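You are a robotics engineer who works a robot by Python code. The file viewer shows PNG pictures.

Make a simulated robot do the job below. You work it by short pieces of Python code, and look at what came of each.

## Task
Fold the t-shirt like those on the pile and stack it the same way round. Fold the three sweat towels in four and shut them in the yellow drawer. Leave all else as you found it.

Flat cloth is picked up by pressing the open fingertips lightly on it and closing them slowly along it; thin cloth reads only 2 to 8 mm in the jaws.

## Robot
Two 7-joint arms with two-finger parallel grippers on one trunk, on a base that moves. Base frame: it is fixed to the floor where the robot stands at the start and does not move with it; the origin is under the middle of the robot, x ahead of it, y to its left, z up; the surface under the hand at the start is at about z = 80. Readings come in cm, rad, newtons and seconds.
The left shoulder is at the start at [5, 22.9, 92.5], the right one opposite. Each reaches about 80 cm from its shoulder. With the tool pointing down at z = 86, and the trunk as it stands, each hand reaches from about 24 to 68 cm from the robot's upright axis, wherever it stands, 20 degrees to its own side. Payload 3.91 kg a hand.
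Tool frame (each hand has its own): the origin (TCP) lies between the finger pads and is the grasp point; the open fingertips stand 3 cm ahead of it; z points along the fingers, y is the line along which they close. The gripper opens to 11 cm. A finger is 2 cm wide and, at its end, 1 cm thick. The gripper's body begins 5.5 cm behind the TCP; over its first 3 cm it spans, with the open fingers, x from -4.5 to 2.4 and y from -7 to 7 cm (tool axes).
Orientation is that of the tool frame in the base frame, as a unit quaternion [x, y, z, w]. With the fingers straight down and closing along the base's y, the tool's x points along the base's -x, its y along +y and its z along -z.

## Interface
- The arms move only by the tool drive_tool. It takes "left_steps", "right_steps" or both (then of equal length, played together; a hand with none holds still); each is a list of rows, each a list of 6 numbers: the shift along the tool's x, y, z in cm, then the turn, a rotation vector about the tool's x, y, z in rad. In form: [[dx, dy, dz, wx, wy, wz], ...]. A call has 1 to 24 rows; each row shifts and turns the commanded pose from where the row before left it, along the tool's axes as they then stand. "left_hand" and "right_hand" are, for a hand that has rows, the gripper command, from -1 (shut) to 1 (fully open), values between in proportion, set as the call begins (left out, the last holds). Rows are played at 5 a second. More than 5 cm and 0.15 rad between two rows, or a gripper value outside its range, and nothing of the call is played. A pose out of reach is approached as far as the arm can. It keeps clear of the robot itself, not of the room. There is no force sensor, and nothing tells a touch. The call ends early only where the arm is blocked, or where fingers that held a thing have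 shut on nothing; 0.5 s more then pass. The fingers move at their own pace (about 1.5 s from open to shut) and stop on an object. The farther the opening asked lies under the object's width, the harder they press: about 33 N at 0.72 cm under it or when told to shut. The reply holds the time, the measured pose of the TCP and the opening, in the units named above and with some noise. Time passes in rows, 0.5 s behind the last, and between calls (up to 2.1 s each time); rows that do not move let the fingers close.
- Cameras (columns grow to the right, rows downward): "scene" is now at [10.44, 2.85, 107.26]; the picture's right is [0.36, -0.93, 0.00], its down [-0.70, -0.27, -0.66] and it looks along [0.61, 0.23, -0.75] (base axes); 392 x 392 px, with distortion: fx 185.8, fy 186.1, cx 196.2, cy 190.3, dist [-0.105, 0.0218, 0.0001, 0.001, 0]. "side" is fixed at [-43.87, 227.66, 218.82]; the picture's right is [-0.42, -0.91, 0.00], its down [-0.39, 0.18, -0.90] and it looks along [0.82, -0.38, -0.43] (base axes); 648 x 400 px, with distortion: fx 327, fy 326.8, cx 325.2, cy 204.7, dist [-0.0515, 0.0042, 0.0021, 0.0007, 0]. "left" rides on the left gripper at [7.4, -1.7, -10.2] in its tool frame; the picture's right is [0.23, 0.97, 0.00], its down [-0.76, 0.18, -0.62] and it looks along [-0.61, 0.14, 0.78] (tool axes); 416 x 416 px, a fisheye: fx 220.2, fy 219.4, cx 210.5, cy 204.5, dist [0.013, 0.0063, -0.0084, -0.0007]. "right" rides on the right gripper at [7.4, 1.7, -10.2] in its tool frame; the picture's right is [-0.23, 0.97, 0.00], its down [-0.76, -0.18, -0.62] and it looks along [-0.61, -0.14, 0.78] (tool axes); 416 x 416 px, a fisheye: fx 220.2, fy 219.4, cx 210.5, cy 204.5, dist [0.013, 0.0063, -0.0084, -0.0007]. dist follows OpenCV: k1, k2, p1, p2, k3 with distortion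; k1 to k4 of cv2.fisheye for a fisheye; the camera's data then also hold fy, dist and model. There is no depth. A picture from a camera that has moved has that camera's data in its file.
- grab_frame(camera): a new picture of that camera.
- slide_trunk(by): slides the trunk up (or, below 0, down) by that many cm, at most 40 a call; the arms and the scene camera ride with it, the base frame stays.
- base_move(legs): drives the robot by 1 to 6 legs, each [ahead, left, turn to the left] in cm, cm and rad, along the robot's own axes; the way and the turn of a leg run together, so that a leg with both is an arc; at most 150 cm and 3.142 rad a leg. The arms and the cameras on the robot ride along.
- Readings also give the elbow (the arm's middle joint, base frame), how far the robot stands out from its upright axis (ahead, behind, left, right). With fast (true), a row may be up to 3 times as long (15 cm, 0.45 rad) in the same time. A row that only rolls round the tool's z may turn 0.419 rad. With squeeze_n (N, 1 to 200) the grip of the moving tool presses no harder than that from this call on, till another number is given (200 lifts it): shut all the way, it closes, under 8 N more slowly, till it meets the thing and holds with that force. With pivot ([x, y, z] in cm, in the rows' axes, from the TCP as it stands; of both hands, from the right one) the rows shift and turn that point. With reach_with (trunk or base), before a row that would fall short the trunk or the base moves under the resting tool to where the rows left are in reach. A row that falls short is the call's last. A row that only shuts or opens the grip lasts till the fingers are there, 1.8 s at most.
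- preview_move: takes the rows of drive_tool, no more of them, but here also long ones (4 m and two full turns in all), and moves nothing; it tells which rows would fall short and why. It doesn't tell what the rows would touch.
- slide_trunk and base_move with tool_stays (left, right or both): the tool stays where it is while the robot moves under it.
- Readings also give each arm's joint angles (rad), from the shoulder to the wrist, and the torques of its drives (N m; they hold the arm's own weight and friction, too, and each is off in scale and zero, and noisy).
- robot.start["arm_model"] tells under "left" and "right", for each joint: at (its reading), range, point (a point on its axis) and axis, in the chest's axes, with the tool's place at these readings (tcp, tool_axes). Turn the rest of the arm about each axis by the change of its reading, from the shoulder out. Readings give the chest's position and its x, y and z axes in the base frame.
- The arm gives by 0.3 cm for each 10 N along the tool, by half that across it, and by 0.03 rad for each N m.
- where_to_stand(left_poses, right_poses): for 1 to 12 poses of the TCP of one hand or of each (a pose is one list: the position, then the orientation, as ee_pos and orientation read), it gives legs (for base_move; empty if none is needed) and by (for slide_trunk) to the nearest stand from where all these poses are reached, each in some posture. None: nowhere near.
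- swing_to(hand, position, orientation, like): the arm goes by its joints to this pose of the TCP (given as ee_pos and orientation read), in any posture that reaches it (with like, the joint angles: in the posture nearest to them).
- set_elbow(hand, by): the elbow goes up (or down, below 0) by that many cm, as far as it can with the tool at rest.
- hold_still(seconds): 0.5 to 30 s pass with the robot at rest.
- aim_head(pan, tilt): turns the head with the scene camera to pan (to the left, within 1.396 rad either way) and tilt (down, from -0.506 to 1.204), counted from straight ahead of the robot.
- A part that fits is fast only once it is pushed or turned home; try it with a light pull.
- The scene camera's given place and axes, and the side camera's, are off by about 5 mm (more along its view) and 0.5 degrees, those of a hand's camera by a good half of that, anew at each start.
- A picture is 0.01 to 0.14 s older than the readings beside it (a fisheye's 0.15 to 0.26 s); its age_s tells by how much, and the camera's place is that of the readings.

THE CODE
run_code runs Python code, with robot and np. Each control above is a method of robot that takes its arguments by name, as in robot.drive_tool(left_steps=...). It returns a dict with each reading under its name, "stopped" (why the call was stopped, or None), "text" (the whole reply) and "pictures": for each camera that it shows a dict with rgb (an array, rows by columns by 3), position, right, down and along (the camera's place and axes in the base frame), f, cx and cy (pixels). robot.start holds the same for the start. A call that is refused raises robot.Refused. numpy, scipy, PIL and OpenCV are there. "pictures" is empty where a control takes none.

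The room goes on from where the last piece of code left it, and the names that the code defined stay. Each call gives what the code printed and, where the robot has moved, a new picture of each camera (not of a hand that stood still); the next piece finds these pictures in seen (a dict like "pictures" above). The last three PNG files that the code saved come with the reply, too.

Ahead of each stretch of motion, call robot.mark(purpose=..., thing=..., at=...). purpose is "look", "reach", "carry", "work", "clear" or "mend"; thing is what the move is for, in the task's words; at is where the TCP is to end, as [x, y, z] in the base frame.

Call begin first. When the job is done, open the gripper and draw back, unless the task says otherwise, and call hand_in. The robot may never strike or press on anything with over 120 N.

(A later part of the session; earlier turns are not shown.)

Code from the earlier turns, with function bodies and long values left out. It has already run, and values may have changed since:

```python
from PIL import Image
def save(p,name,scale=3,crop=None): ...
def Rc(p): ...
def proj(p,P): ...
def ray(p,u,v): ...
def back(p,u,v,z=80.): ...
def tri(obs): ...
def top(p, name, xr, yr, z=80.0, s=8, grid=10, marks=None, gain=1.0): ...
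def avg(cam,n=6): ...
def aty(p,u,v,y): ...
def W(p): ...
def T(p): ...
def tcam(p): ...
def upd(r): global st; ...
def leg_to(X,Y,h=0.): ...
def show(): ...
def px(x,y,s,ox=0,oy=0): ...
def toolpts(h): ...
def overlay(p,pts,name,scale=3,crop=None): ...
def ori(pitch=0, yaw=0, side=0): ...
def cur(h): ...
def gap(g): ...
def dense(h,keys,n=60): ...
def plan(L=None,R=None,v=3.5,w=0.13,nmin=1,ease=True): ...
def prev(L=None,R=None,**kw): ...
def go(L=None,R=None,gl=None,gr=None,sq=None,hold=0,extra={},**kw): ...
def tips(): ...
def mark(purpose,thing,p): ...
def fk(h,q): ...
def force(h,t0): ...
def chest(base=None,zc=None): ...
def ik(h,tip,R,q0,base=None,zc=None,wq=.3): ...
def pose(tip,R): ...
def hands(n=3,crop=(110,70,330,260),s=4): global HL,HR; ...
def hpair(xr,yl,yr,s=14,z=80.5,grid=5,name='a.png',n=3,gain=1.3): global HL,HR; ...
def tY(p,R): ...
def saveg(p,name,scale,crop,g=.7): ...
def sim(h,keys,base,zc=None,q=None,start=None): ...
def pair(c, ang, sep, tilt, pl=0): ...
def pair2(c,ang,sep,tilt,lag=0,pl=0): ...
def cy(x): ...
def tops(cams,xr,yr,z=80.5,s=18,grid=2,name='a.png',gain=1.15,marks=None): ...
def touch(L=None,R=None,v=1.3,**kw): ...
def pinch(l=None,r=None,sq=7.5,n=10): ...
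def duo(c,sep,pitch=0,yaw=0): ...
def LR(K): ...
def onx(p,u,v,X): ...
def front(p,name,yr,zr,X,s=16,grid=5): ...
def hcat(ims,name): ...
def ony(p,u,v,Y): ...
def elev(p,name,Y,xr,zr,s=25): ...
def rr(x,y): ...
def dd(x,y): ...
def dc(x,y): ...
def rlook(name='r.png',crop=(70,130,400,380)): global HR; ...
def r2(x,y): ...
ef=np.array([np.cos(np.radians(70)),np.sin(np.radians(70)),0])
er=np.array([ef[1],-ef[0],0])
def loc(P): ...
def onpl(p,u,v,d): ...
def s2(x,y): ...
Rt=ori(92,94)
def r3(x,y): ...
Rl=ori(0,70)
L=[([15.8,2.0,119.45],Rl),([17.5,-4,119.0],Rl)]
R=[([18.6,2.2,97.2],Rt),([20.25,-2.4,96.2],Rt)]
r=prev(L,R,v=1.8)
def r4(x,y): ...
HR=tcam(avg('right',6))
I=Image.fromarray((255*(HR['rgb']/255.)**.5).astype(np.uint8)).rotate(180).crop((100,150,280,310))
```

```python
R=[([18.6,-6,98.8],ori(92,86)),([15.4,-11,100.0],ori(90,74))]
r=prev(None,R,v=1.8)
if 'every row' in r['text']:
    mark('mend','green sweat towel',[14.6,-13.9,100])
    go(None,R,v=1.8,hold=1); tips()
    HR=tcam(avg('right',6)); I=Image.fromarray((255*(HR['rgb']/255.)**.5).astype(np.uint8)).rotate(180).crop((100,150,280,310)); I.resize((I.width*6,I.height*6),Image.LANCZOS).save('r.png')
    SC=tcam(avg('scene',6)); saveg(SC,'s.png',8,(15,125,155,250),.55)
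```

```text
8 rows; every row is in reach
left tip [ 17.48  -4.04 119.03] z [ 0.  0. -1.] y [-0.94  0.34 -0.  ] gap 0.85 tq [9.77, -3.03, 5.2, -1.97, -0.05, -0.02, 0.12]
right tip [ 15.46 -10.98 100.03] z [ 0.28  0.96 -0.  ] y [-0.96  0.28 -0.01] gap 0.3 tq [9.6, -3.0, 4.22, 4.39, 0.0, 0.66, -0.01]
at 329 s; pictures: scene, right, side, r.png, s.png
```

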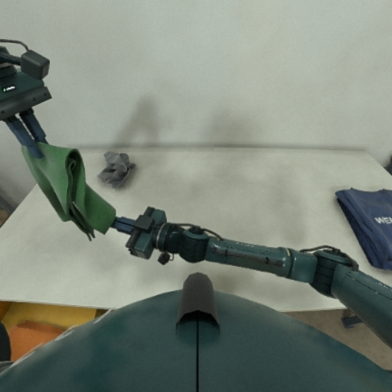

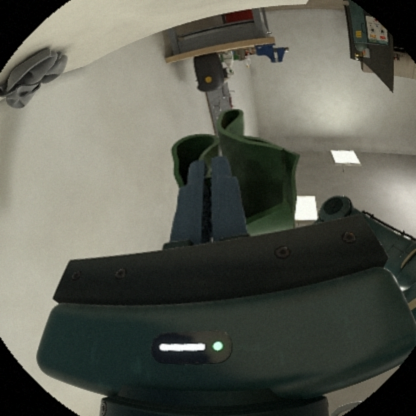

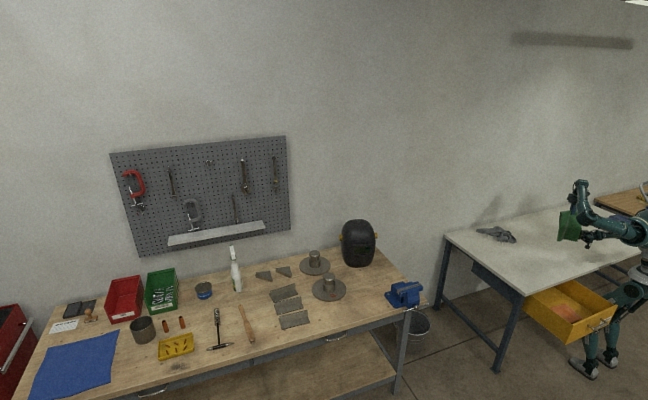

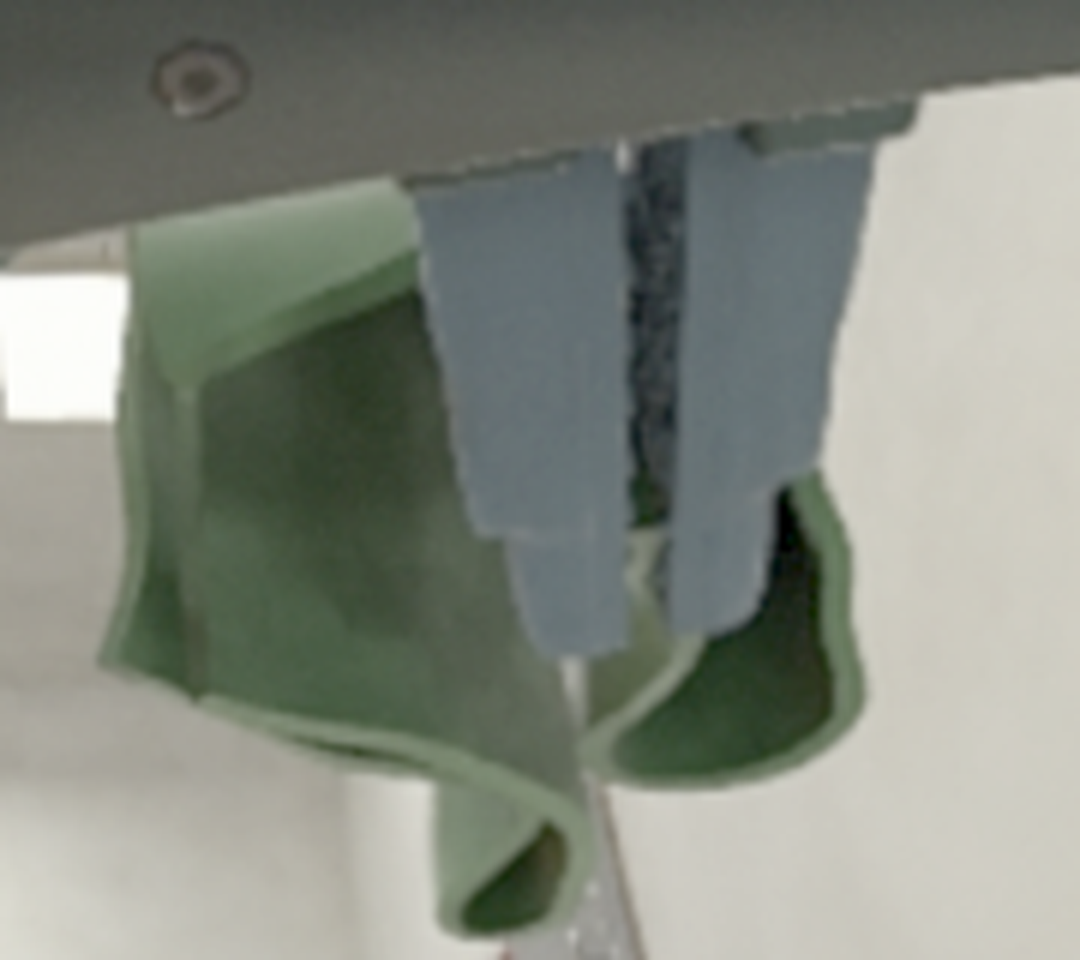

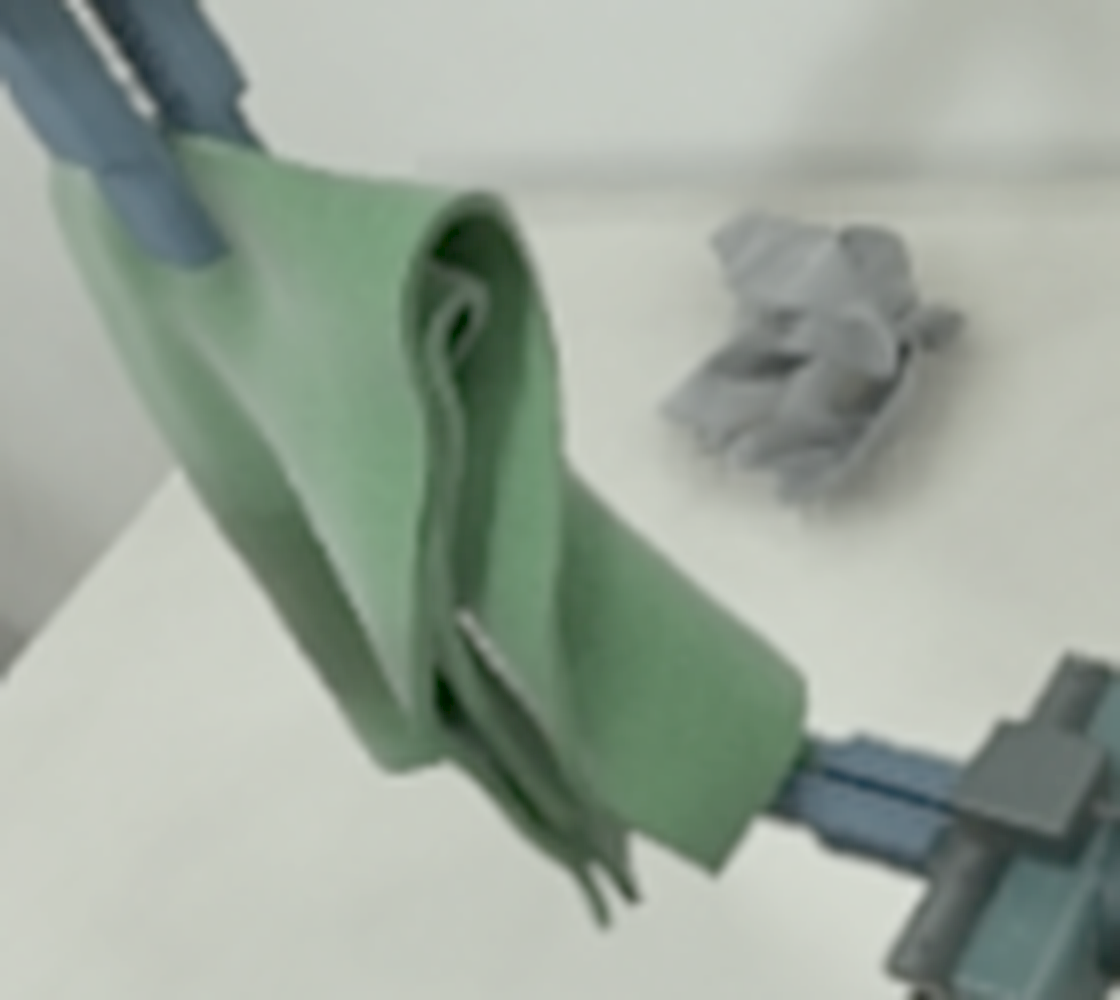

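```python
c0=cur('left')[0]
def r5(x,y): return (416-(100+x/6)-.5,416-(150+y/6)-.5)
def s5(x,y): return (15+x/8-.5,125+y/8-.5)
for nm,a,b in [('Rout',(185,385),(718,876)),('Lin',(200,700),(636,902)),('Lout',(100,662),(606,925)),('Lfar',(470,935),(392,770))]:
    X,e=tri([(HR,*r5(*a)),(SC,*s5(*b))]); print(nm,loc(X),e)
print('tip',loc(cur('right')[0]))
for nm,a,z in [('o1',(420,270),101),('o2',(820,480),100.5),('o3',(860,700),100),('o4',(700,785),99.5),('fold',(590,750),99.3)]:
    print(nm,loc(back(HR,*r5(*a),z)))
HL=tcam(avg('left',8)); saveg(HL,'l.png',5,(120,10,320,260),.55)
```

```text
Rout [-10.4  -3.4 101.6] [array([-1.7,  0.9]), array([-0.2,  0.5])]
Lin [-7.2 -4.4 99.7] [array([-2.1,  1.1]), array([-0.3,  0.7])]
Lout [ -7.4  -5.6 100.3] [array([-2.3,  1.1]), array([-0.2,  0.8])]
Lfar [ 4.2 -3.4 99.4] [array([-0.2,  0.1]), array([-0. ,  0.1])]
tip [ -7.2   0.5 100. ]
o1 [-11.9  -0.8 101. ]
o2 [ -7.5   3.  100.5]
o3 [ -1.6   3.8 100. ]
o4 [-1.1  1.1 99.5]
fold [-4.1 -0.3 99.3]
at 329 s; pictures: l.png
```

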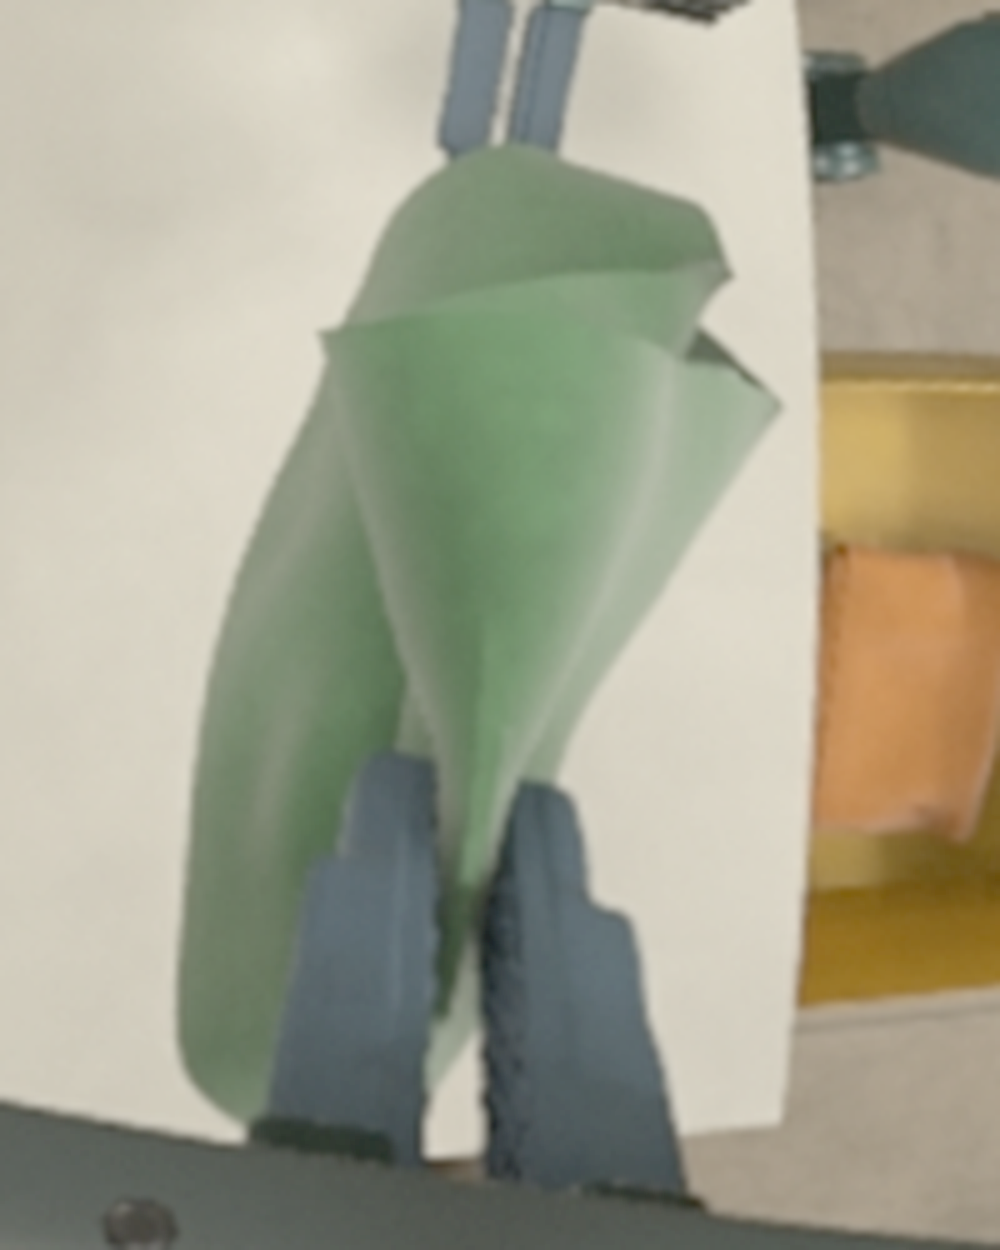

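```python
p=c0+5.5*ef+3*er; p[2]=116.0
L=[(p,Rl)]; print(p)
r=prev(L,None,v=2)
if 'every row' in r['text']:
    mark('mend','green sweat towel',p+[0,0,3])
    go(L,None,v=2,hold=2); tips()
    HR=tcam(avg('right',6)); I=Image.fromarray((255*(HR['rgb']/255.)**.5).astype(np.uint8)).rotate(180).crop((100,150,280,310)); I.resize((I.width*6,I.height*6),Image.LANCZOS).save('r.png')
    SC=tcam(avg('scene',6)); saveg(SC,'s.png',8,(15,125,155,250),.55)
```

```text
[2.21786099e+01 1.06368765e-01 1.16000000e+02]
5 rows; every row is in reach
left tip [2.2090e+01 1.1000e-01 1.1594e+02] z [ 0.  0. -1.] y [-0.94  0.34 -0.  ] gap 0.85 tq [11.47, -2.02, 5.97, -1.42, -0.34, -0.02, 0.17]
right tip [ 15.45 -10.93 100.05] z [ 0.27  0.96 -0.  ] y [-0.96  0.27 -0.01] gap 0.3 tq [8.83, -2.62, 4.22, 4.78, -0.17, 0.55, 0.05]
at 331 s; pictures: scene, left, side, r.png, s.png
```

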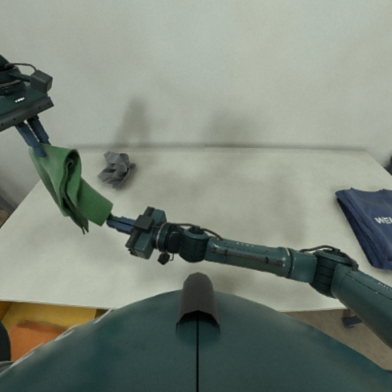

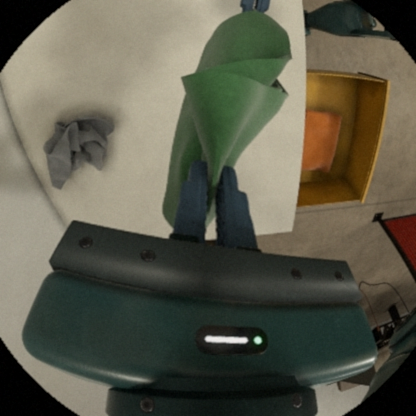

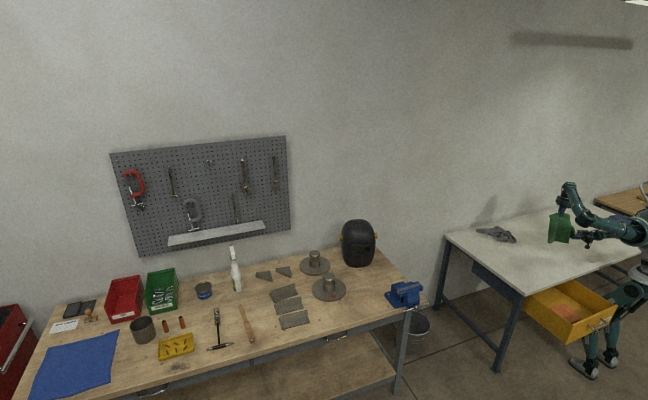

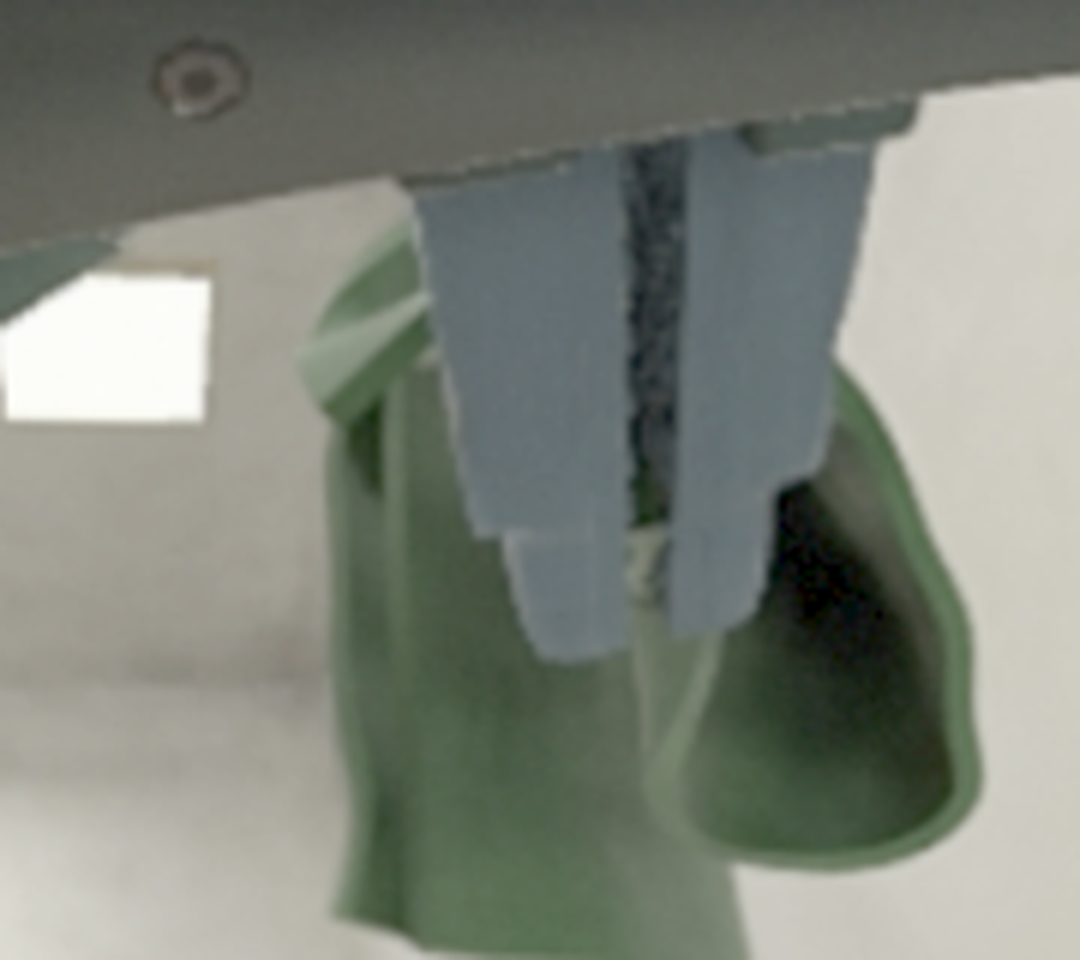

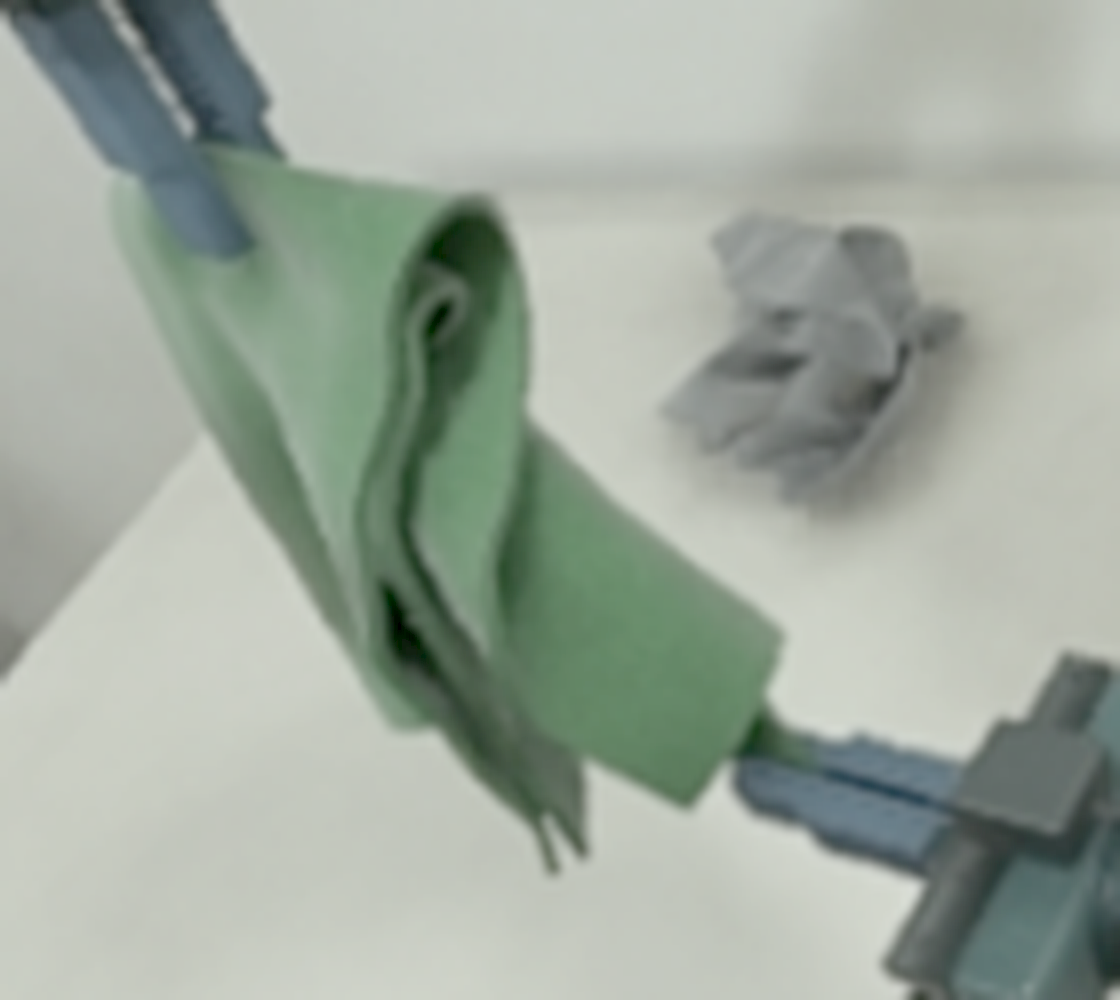

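```python
mark('clear','green sweat towel',[13,-17,95])
go(None,[([15.2,-11.6,99.5],None)],gr=3.2,nmin=3,ease=False)
go(None,[([14.5,-13.5,96],ori(80,72))],v=2,hold=3); tips()
HR=tcam(avg('right',6)); rlook(crop=(100,150,300,330))
SC=tcam(avg('scene',6)); saveg(SC,'s.png',8,(15,125,155,250),.55)
```

```text
left tip [ 22.17   0.14 116.  ] z [-0.  0. -1.] y [-0.94  0.34  0.  ] gap 0.85 tq [10.62, -2.87, 5.67, -1.22, 0.05, -0.02, 0.09]
right tip [ 14.56 -13.45  96.12] z [ 0.3   0.94 -0.18] y [-0.95  0.31 -0.  ] gap 3.22 tq [9.4, -1.88, 4.5, 4.78, -0.19, 0.53, 0.01]
at 336 s; pictures: scene, right, side, r.png, s.png
```

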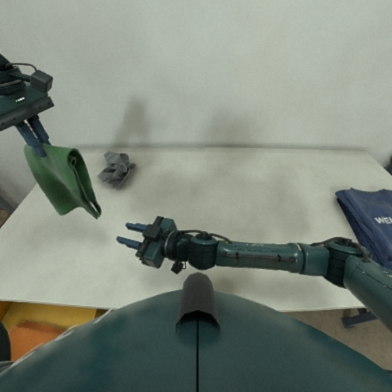

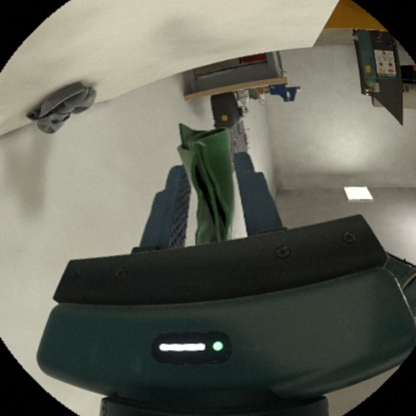

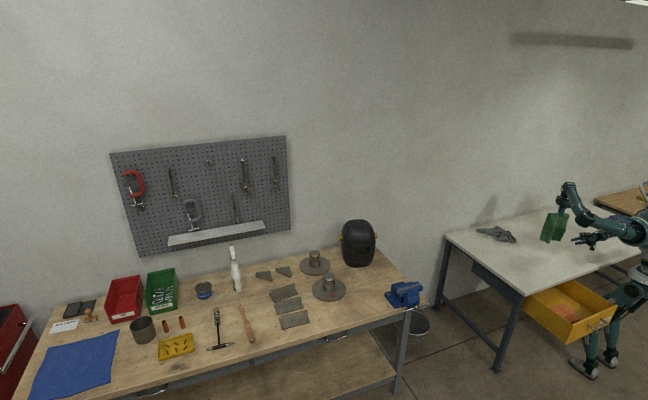

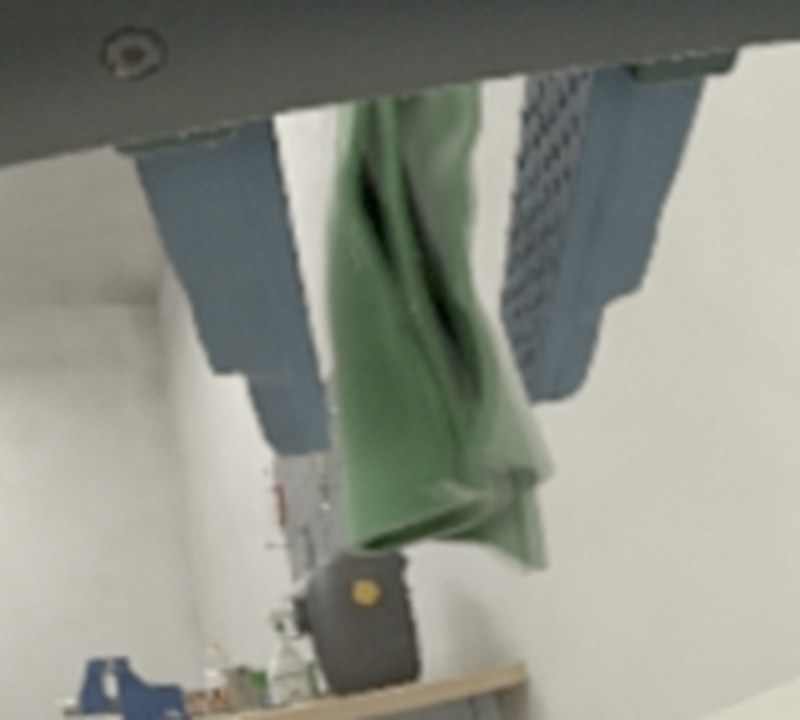

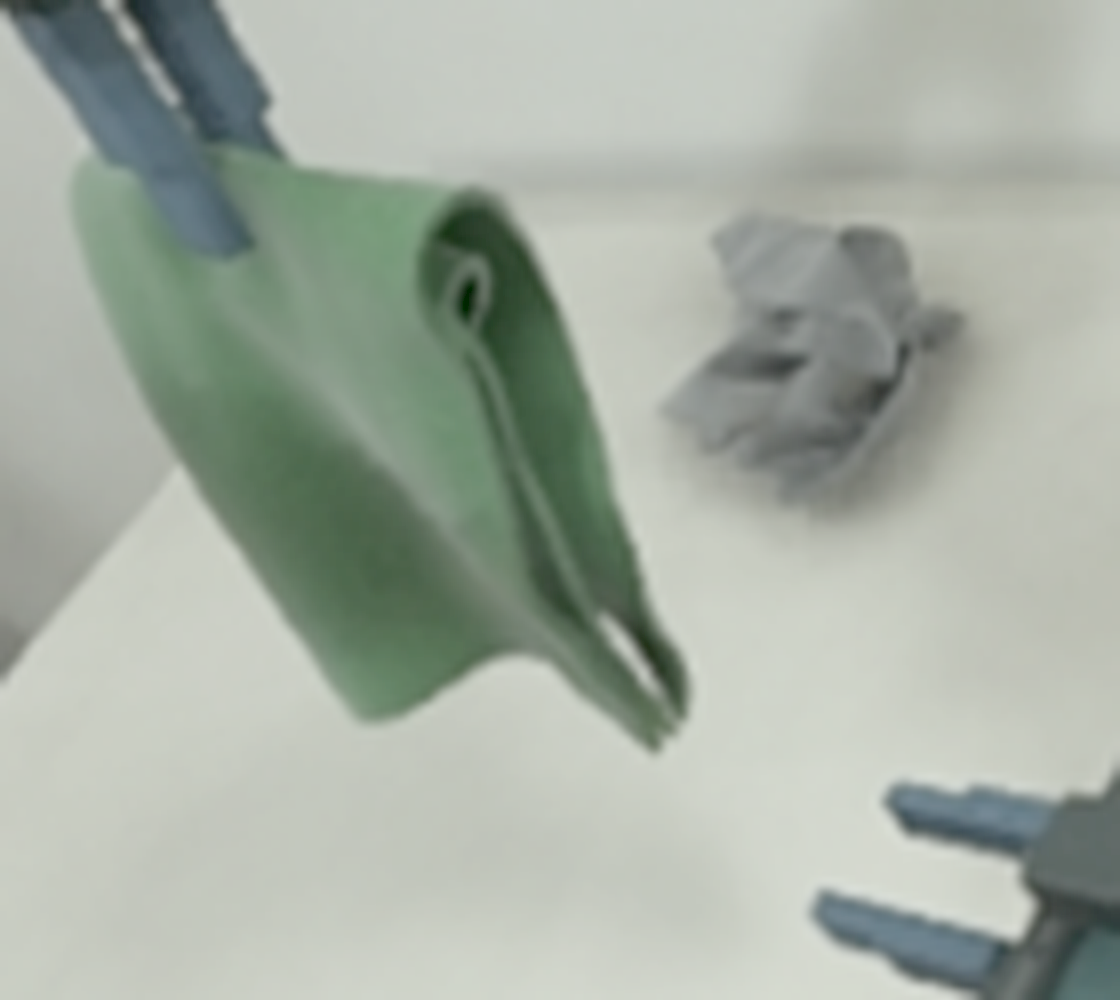

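```python
yw=108; ef=np.array([np.cos(np.radians(yw)),np.sin(np.radians(yw)),0]); er=np.array([ef[1],-ef[0],0])
Pd=np.array([15,-25,0.])
def lp(d,z): return Pd+d*er+[0,0,z]
L=[([18,-10,111],ori(0,88,6)),(lp(-0.5,104.5),ori(0,yw,15)),(lp(2,100),ori(0,yw,18)),(lp(6,96.3),ori(0,yw,20)),(lp(12.5,90),ori(0,yw,20)),(lp(17.5,84.6),ori(0,yw,20))]
R=[([15,-30,96],ori(55,52)),([14,-48,95],ori(22,28)),([13.5,-49,95],ori(15,22)),([13,-49,94.5],ori(12,20)),([12.5,-47,94],ori(12,20)),([12,-43,93],ori(12,20))]
r=prev(L,R,v=3.2)
sim('left',[(np.array(a,float),b) for a,b in L],(-21.6,-33.3,0)); sim('right',[(np.array(a,float),b) for a,b in R],(-21.6,-33.3,0))
```

```text
21 rows; every row is in reach
  left [ 18. -10. 111.] [ 1.95  0.94 -1.69  1.91  1.93 -1.74  2.52] 0.0 0.0 elb [  2.  13. 129.]
  left [ 15. -25. 104.] [ 2.18  0.44 -2.18  1.89  2.32 -1.17  2.94] 0.0 0.0 elb [  8.   1. 138.]
  left [ 17. -24. 100.] [ 2.05  0.42 -2.22  1.77  2.29 -1.16  2.84] 0.0 0.0 elb [ 10.   1. 134.]
  left [ 21. -23.  96.] [ 1.92  0.4  -2.24  1.57  2.29 -1.19  2.7 ] 0.0 0.0 elb [ 11.   0. 131.]
  left [ 27. -21.  90.] [ 1.71  0.31 -2.25  1.2   2.29 -1.24  2.49] 0.0 0.0 elb [ 13.  -2. 125.]
  left [ 32. -20.  85.] [ 1.5   0.17 -2.23  0.74  2.3  -1.34  2.27] 0.0 0.0 elb [ 14.  -7. 119.]
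  right [ 15. -30.  96.] [ 0.93  0.68 -1.51  2.35  0.27 -0.97  0.91] 0.0 0.0 elb [  4. -74. 107.]
  right [ 14. -48.  95.] [ 1.12  1.   -1.39  2.44  0.96 -1.39  0.95] 0.0 0.0 elb [  0. -81. 114.]
  right [ 14. -49.  95.] [ 1.16  0.96 -1.37  2.4   1.08 -1.51  1.02] 0.0 0.0 elb [  1. -80. 115.]
  right [ 13. -49.  94.] [ 1.16  0.93 -1.38  2.37  1.12 -1.54  1.06] 0.0 0.0 elb [  2. -80. 114.]
  right [ 12. -47.  94.] [ 1.15  0.85 -1.4   2.37  1.08 -1.57  1.12] 0.0 0.0 elb [  4. -78. 113.]
  right [ 12. -43.  93.] [ 1.14  0.69 -1.44  2.32  1.03 -1.62  1.22] 0.0 0.0 elb [  6. -74. 112.]
at 336 s; pictures: scene, side
```

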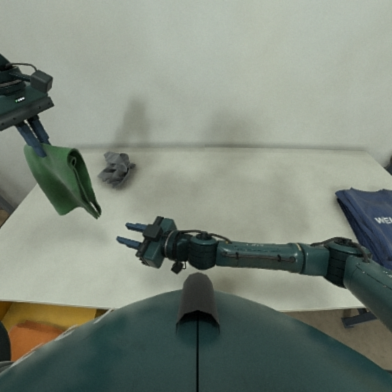

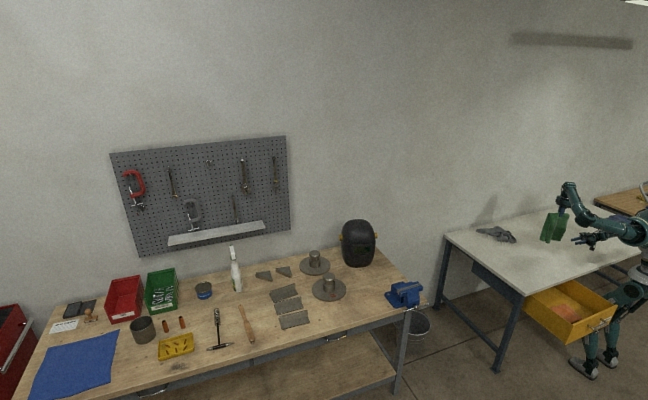

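```python
yw=100; ef=np.array([np.cos(np.radians(yw)),np.sin(np.radians(yw)),0]); er=np.array([ef[1],-ef[0],0])
Pd=np.array([14.5,-23,0.])
L=[([18,-9,111],ori(0,85,6)),(lp(-0.5,104),ori(0,yw,15))]
R=[([15,-30,96],ori(52,48)),([13.5,-47,95],ori(18,20))]
mark('mend','green sweat towel',lp(17.5,87.6))
go(L,R,v=3.2,gr=3.5,hold=2)
L=[(lp(2,100),ori(0,yw,18)),(lp(6,96.3),ori(0,yw,20)),(lp(12.5,90),ori(0,yw,20)),(lp(17.5,84.6),ori(0,yw,20))]
R=[([13.2,-46,94.7],ori(16,17)),([12.8,-44,94],ori(14,14)),([12,-38,93],ori(12,12)),([11,-31,92],ori(12,10))]
go(L,R,v=2.6); tips()
SC=tcam(avg('scene',8)); HR=tcam(avg('right',6))
tops([SC,HR],(4,40),(-40,-6),z=81,s=22,grid=2,gain=1.4)
```

```text
left tip [ 31.76 -19.97  84.6 ] z [-0.34 -0.06 -0.94] y [-0.93 -0.16  0.34] gap 0.85 tq [16.73, 0.72, 3.22, -0.39, 0.25, -0.22, 0.08]
right tip [ 11.08 -30.93  92.02] z [ 0.2   0.04 -0.98] y [-0.17  0.99  0.  ] gap 3.52 tq [9.74, -0.74, 5.11, 2.84, -0.27, 0.06, 0.03]
at 342 s; pictures: scene, right, left, side, a.png
```

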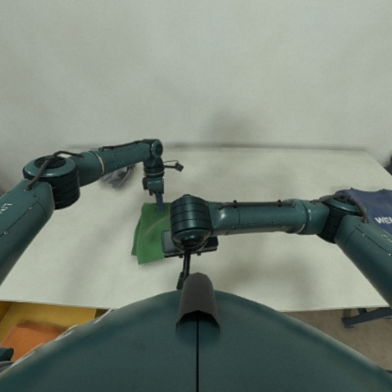

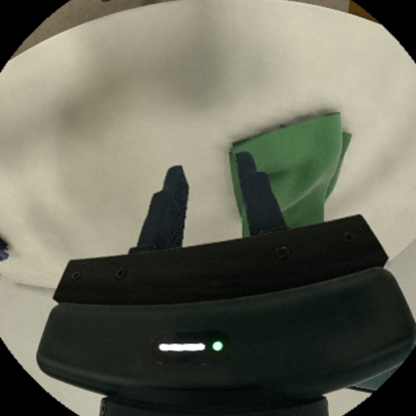

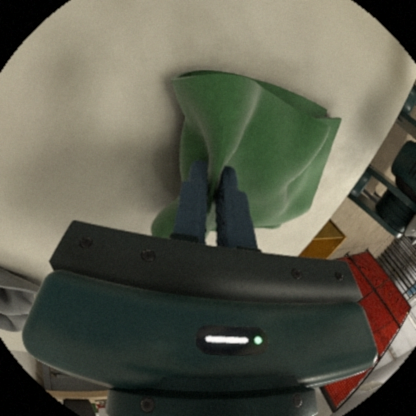

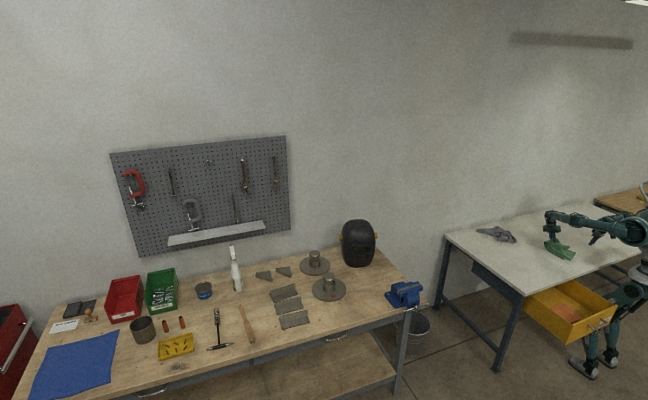

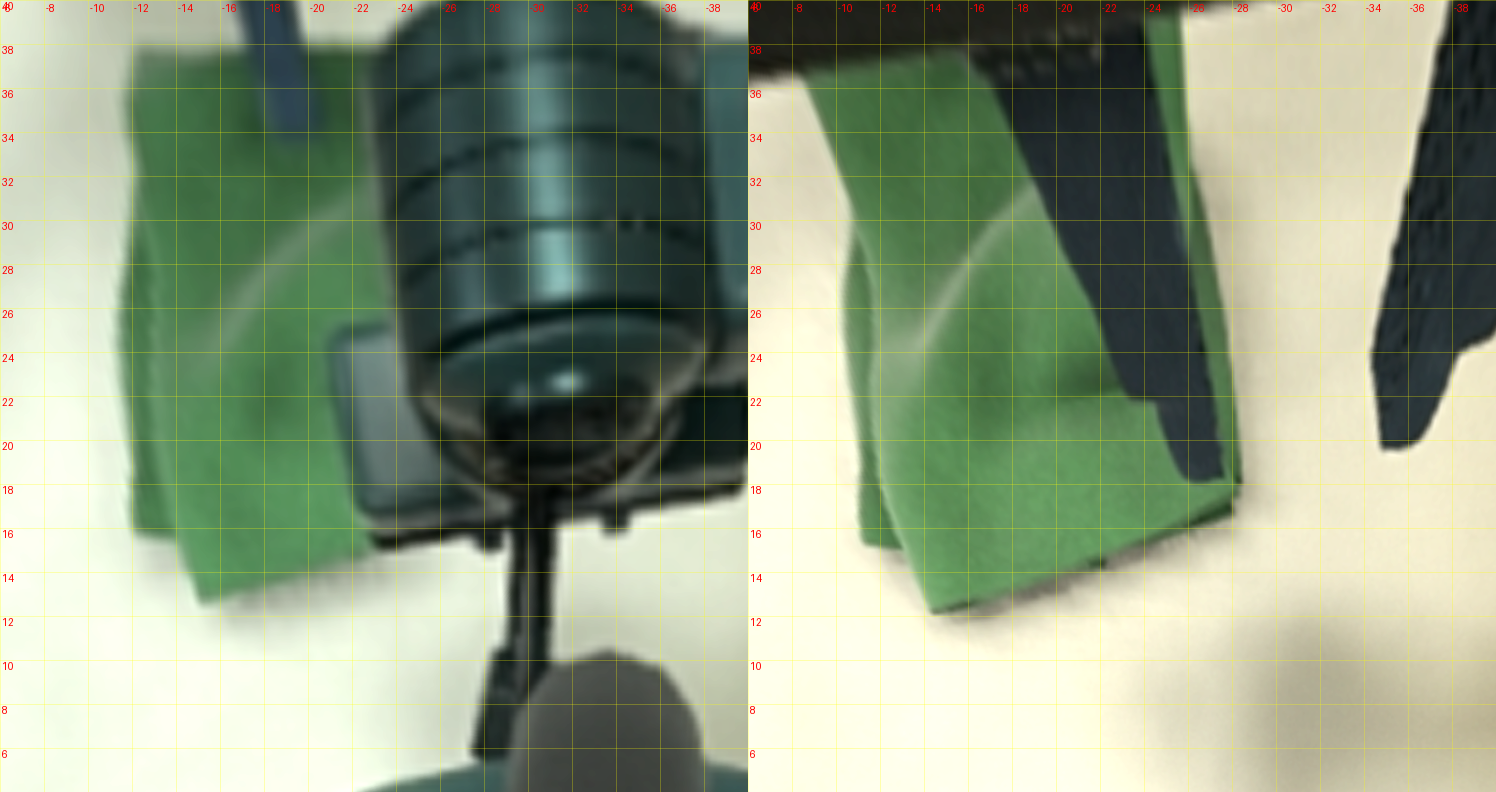

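```python
HR=tcam(avg('right',12)); I=Image.fromarray((255*(HR['rgb']/255.)**.55).astype(np.uint8)).rotate(180).crop((55,215,195,315)); I.resize((I.width*10,I.height*10),Image.LANCZOS).save('r.png')
HL=tcam(avg('left',8)); saveg(HL,'l.png',6,(150,55,355,240),.55)
```

```text
at 342 s; pictures: r.png, l.png
```

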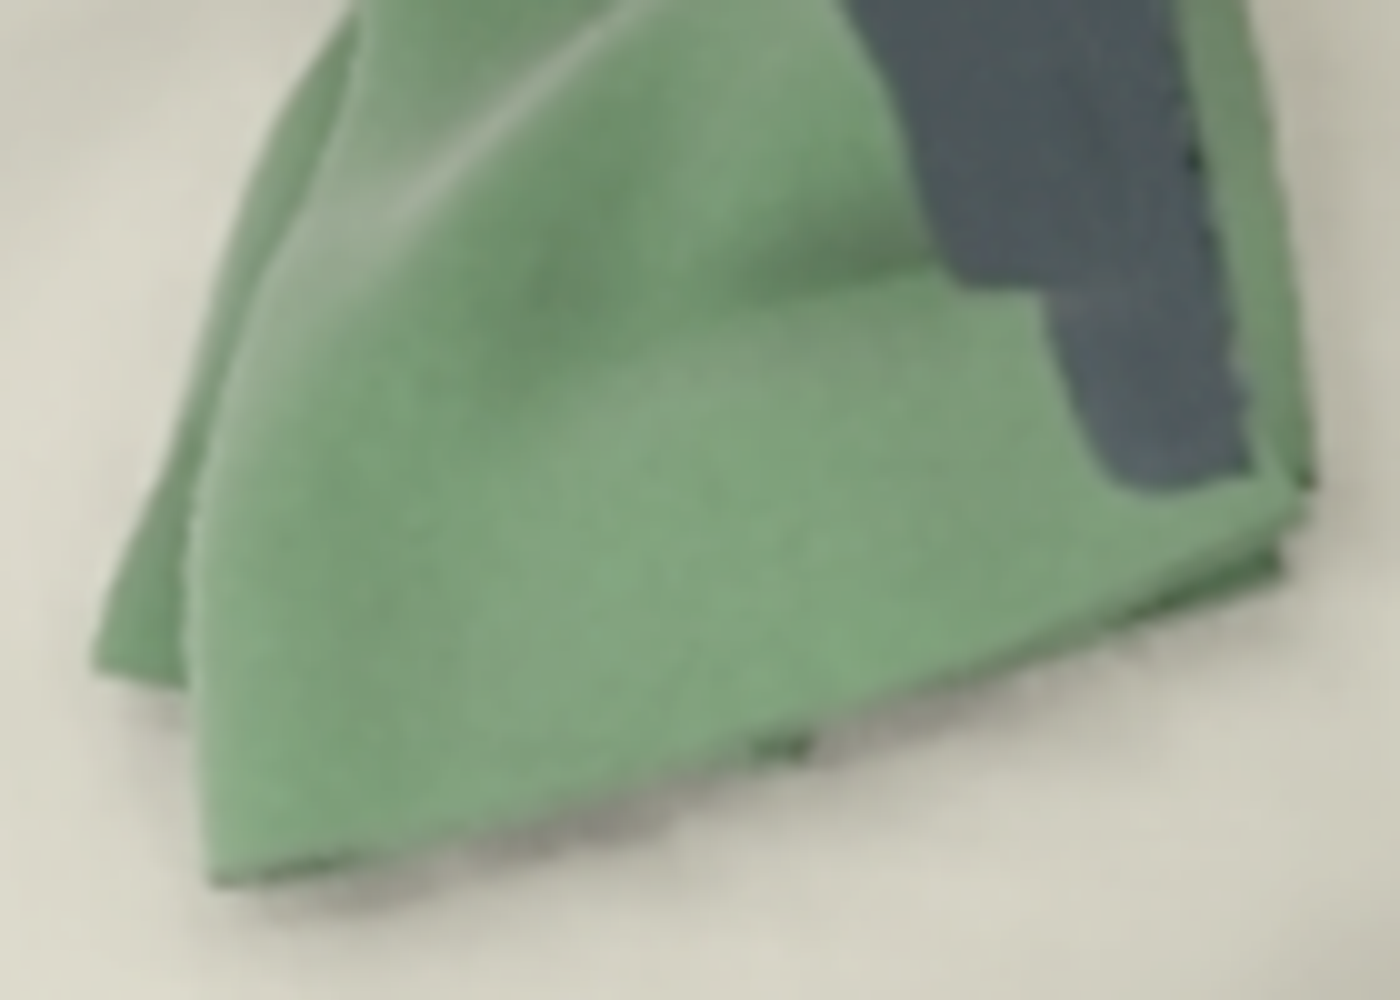

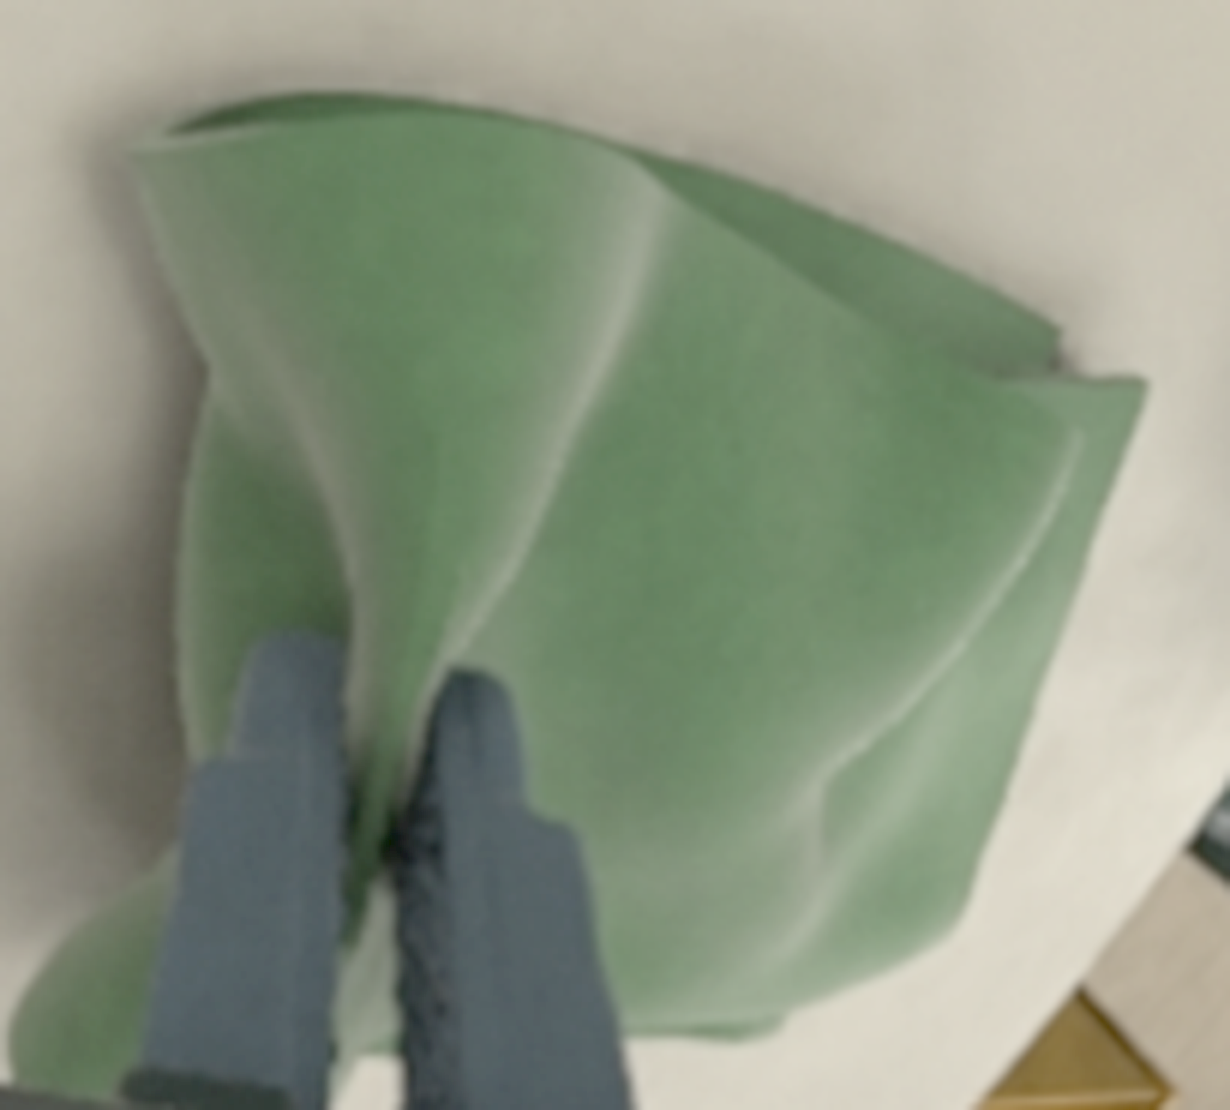

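```python
Rq=ori(22,12)
R=[([9.5,-25,87],ori(18,12)),([10.3,-22,82.6],Rq)]
r=prev(None,R+[([15.3,-20.9,80.4],Rq)],v=3)
sim('right',[(np.array(a,float),b) for a,b in R],(-21.6,-33.3,0))
if 'every row' in r['text']:
    mark('mend','green sweat towel',[9.2,-22.2,85.4])
    go(None,R,v=3); tips()
    HR=tcam(avg('right',10)); I=Image.fromarray((255*(HR['rgb']/255.)**.5).astype(np.uint8)).rotate(180).crop((100,170,300,290)); I.resize((I.width*8,I.height*8),Image.LANCZOS).save('r.png')
```

```text
8 rows; every row is in reach
  right [ 10. -25.  87.] [ 1.02  0.04 -1.63  1.92  0.71 -1.7   1.61] 0.0 0.0 elb [ 10. -56. 106.]
  right [ 10. -22.  83.] [ 0.97 -0.04 -1.73  1.75  0.57 -1.59  1.63] 0.0 0.0 elb [  9. -53. 104.]
left tip [ 31.75 -19.97  84.61] z [-0.33 -0.06 -0.94] y [-0.93 -0.16  0.34] gap 0.85 tq [16.4, 0.26, 3.38, -0.61, 0.38, -0.29, 0.05]
right tip [ 10.29 -21.98  82.62] z [ 0.37  0.08 -0.93] y [-0.21  0.98 -0.  ] gap 3.52 tq [8.59, -2.9, 5.19, 3.33, -0.35, 0.05, -0.05]
at 343 s; pictures: scene, right, side, r.png
```

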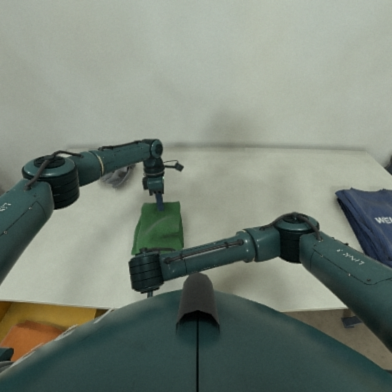

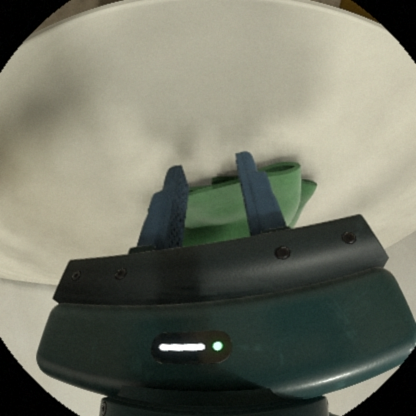

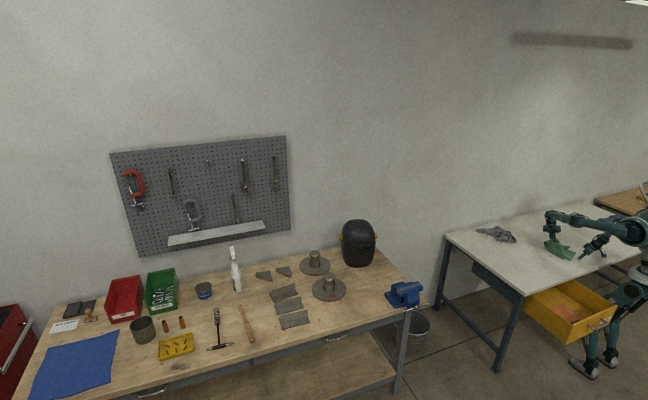

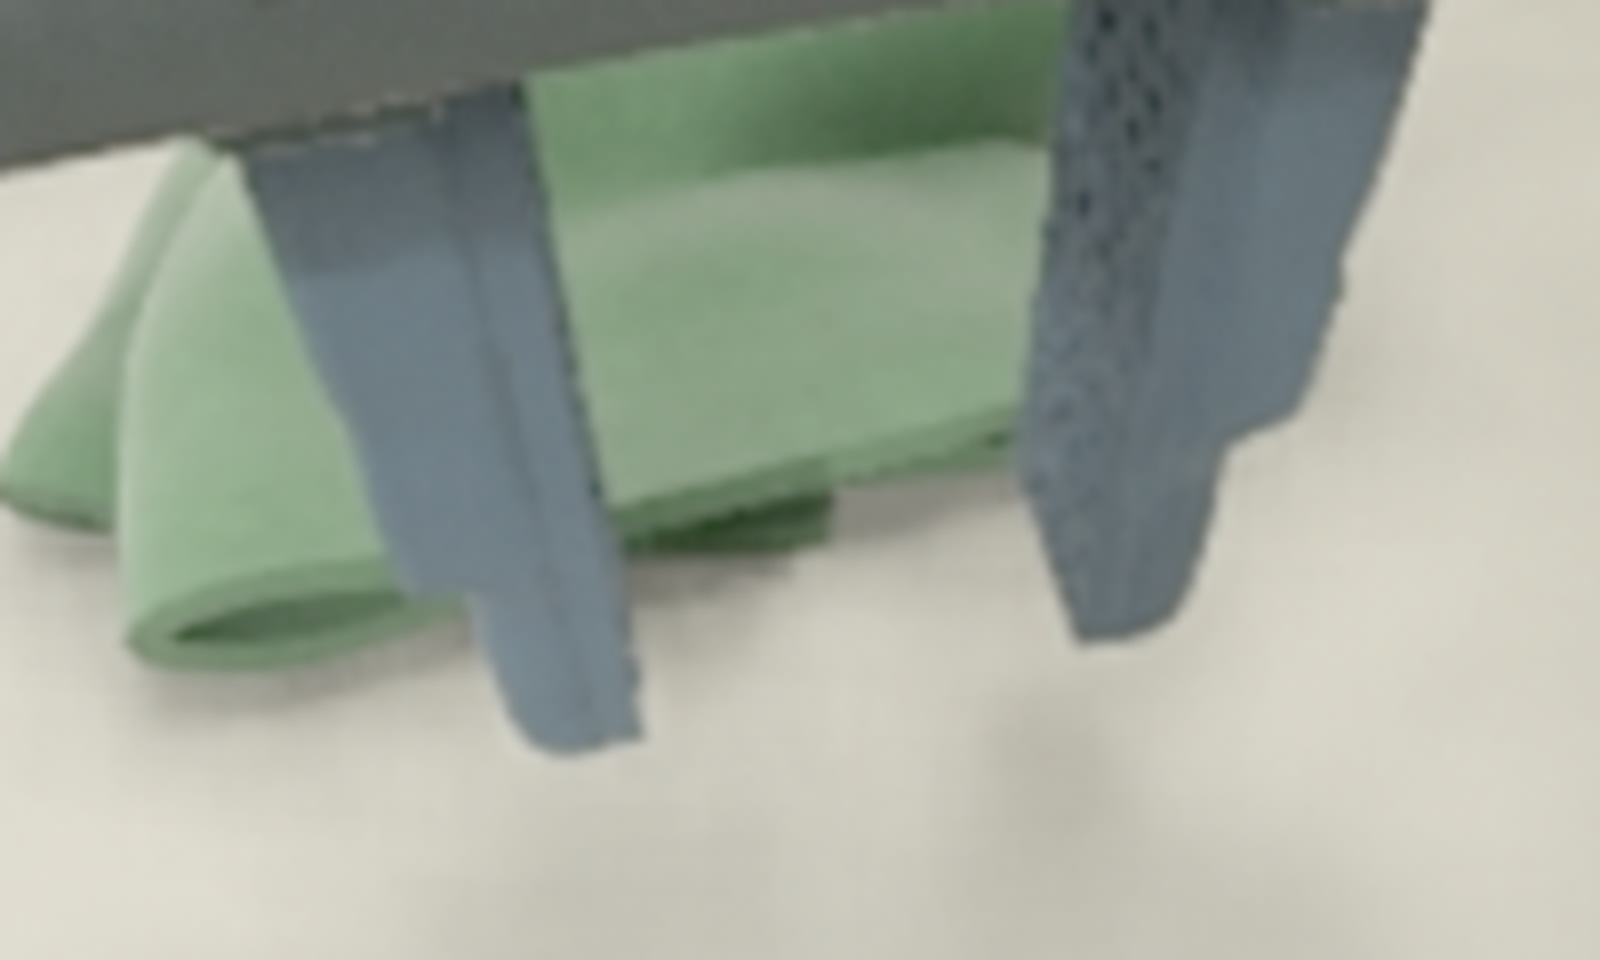

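```python
def r6(x,y): return (416-(100+x/8)-.5,416-(170+y/8)-.5)
Rp=ori(12,10); cp=np.array([11.08,-30.93,92.02])+Rp@np.array([7.4,1.7,-13.2])
def tri2(P81,uv):
    w1=np.array(P81)-cp; w1/=np.linalg.norm(w1); w2=ray(HR,*uv); A=np.zeros((3,3)); b=np.zeros(3)
    for w,o in ((w1,cp),(w2,HR['position'])):
        M=np.eye(3)-np.outer(w,w); A+=M; b+=M@o
    X=np.linalg.solve(A,b); return X.round(2), (proj(HR,X)-uv).round(1)
print('tongue',tri2([14.15,-22.1,81],r6(822,548)))
print('top far',tri2([12.15,-14.3,81],r6(128,645)))
print('bot far',tri2([15.3,-11.1,81],r6(0,490)))
for z in (80.5,81,81.5,82): print(z,'edge',back(HR,*r6(830,490),z).round(1),'tongue',back(HR,*r6(822,548),z).round(1),back(HR,*r6(640,552),z).round(1))
SC=tcam(avg('scene',8)); tops([SC,HR],(8,40),(-34,-6),z=81,s=26,grid=2,gain=1.4)
```

```text
tongue (array([ 14.74, -21.68,  80.04]), array([-0.4, -0.3]))
top far (array([ 12.02, -14.45,  81.29]), array([-0.6, -0.3]))
bot far (array([ 15.01, -11.54,  81.44]), array([0.4, 0.2]))
80.5 edge [ 15.3 -21.8  80.5] tongue [ 14.2 -21.7  80.5] [ 14.3 -19.6  80.5]
81 edge [ 14.6 -21.8  81. ] tongue [ 13.5 -21.7  81. ] [ 13.6 -19.8  81. ]
81.5 edge [ 13.8 -21.9  81.5] tongue [ 12.8 -21.8  81.5] [ 13.  -19.9  81.5]
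82 edge [ 13.1 -21.9  82. ] tongue [ 12.2 -21.8  82. ] [ 12.3 -20.   82. ]
at 343 s; pictures: a.png
```

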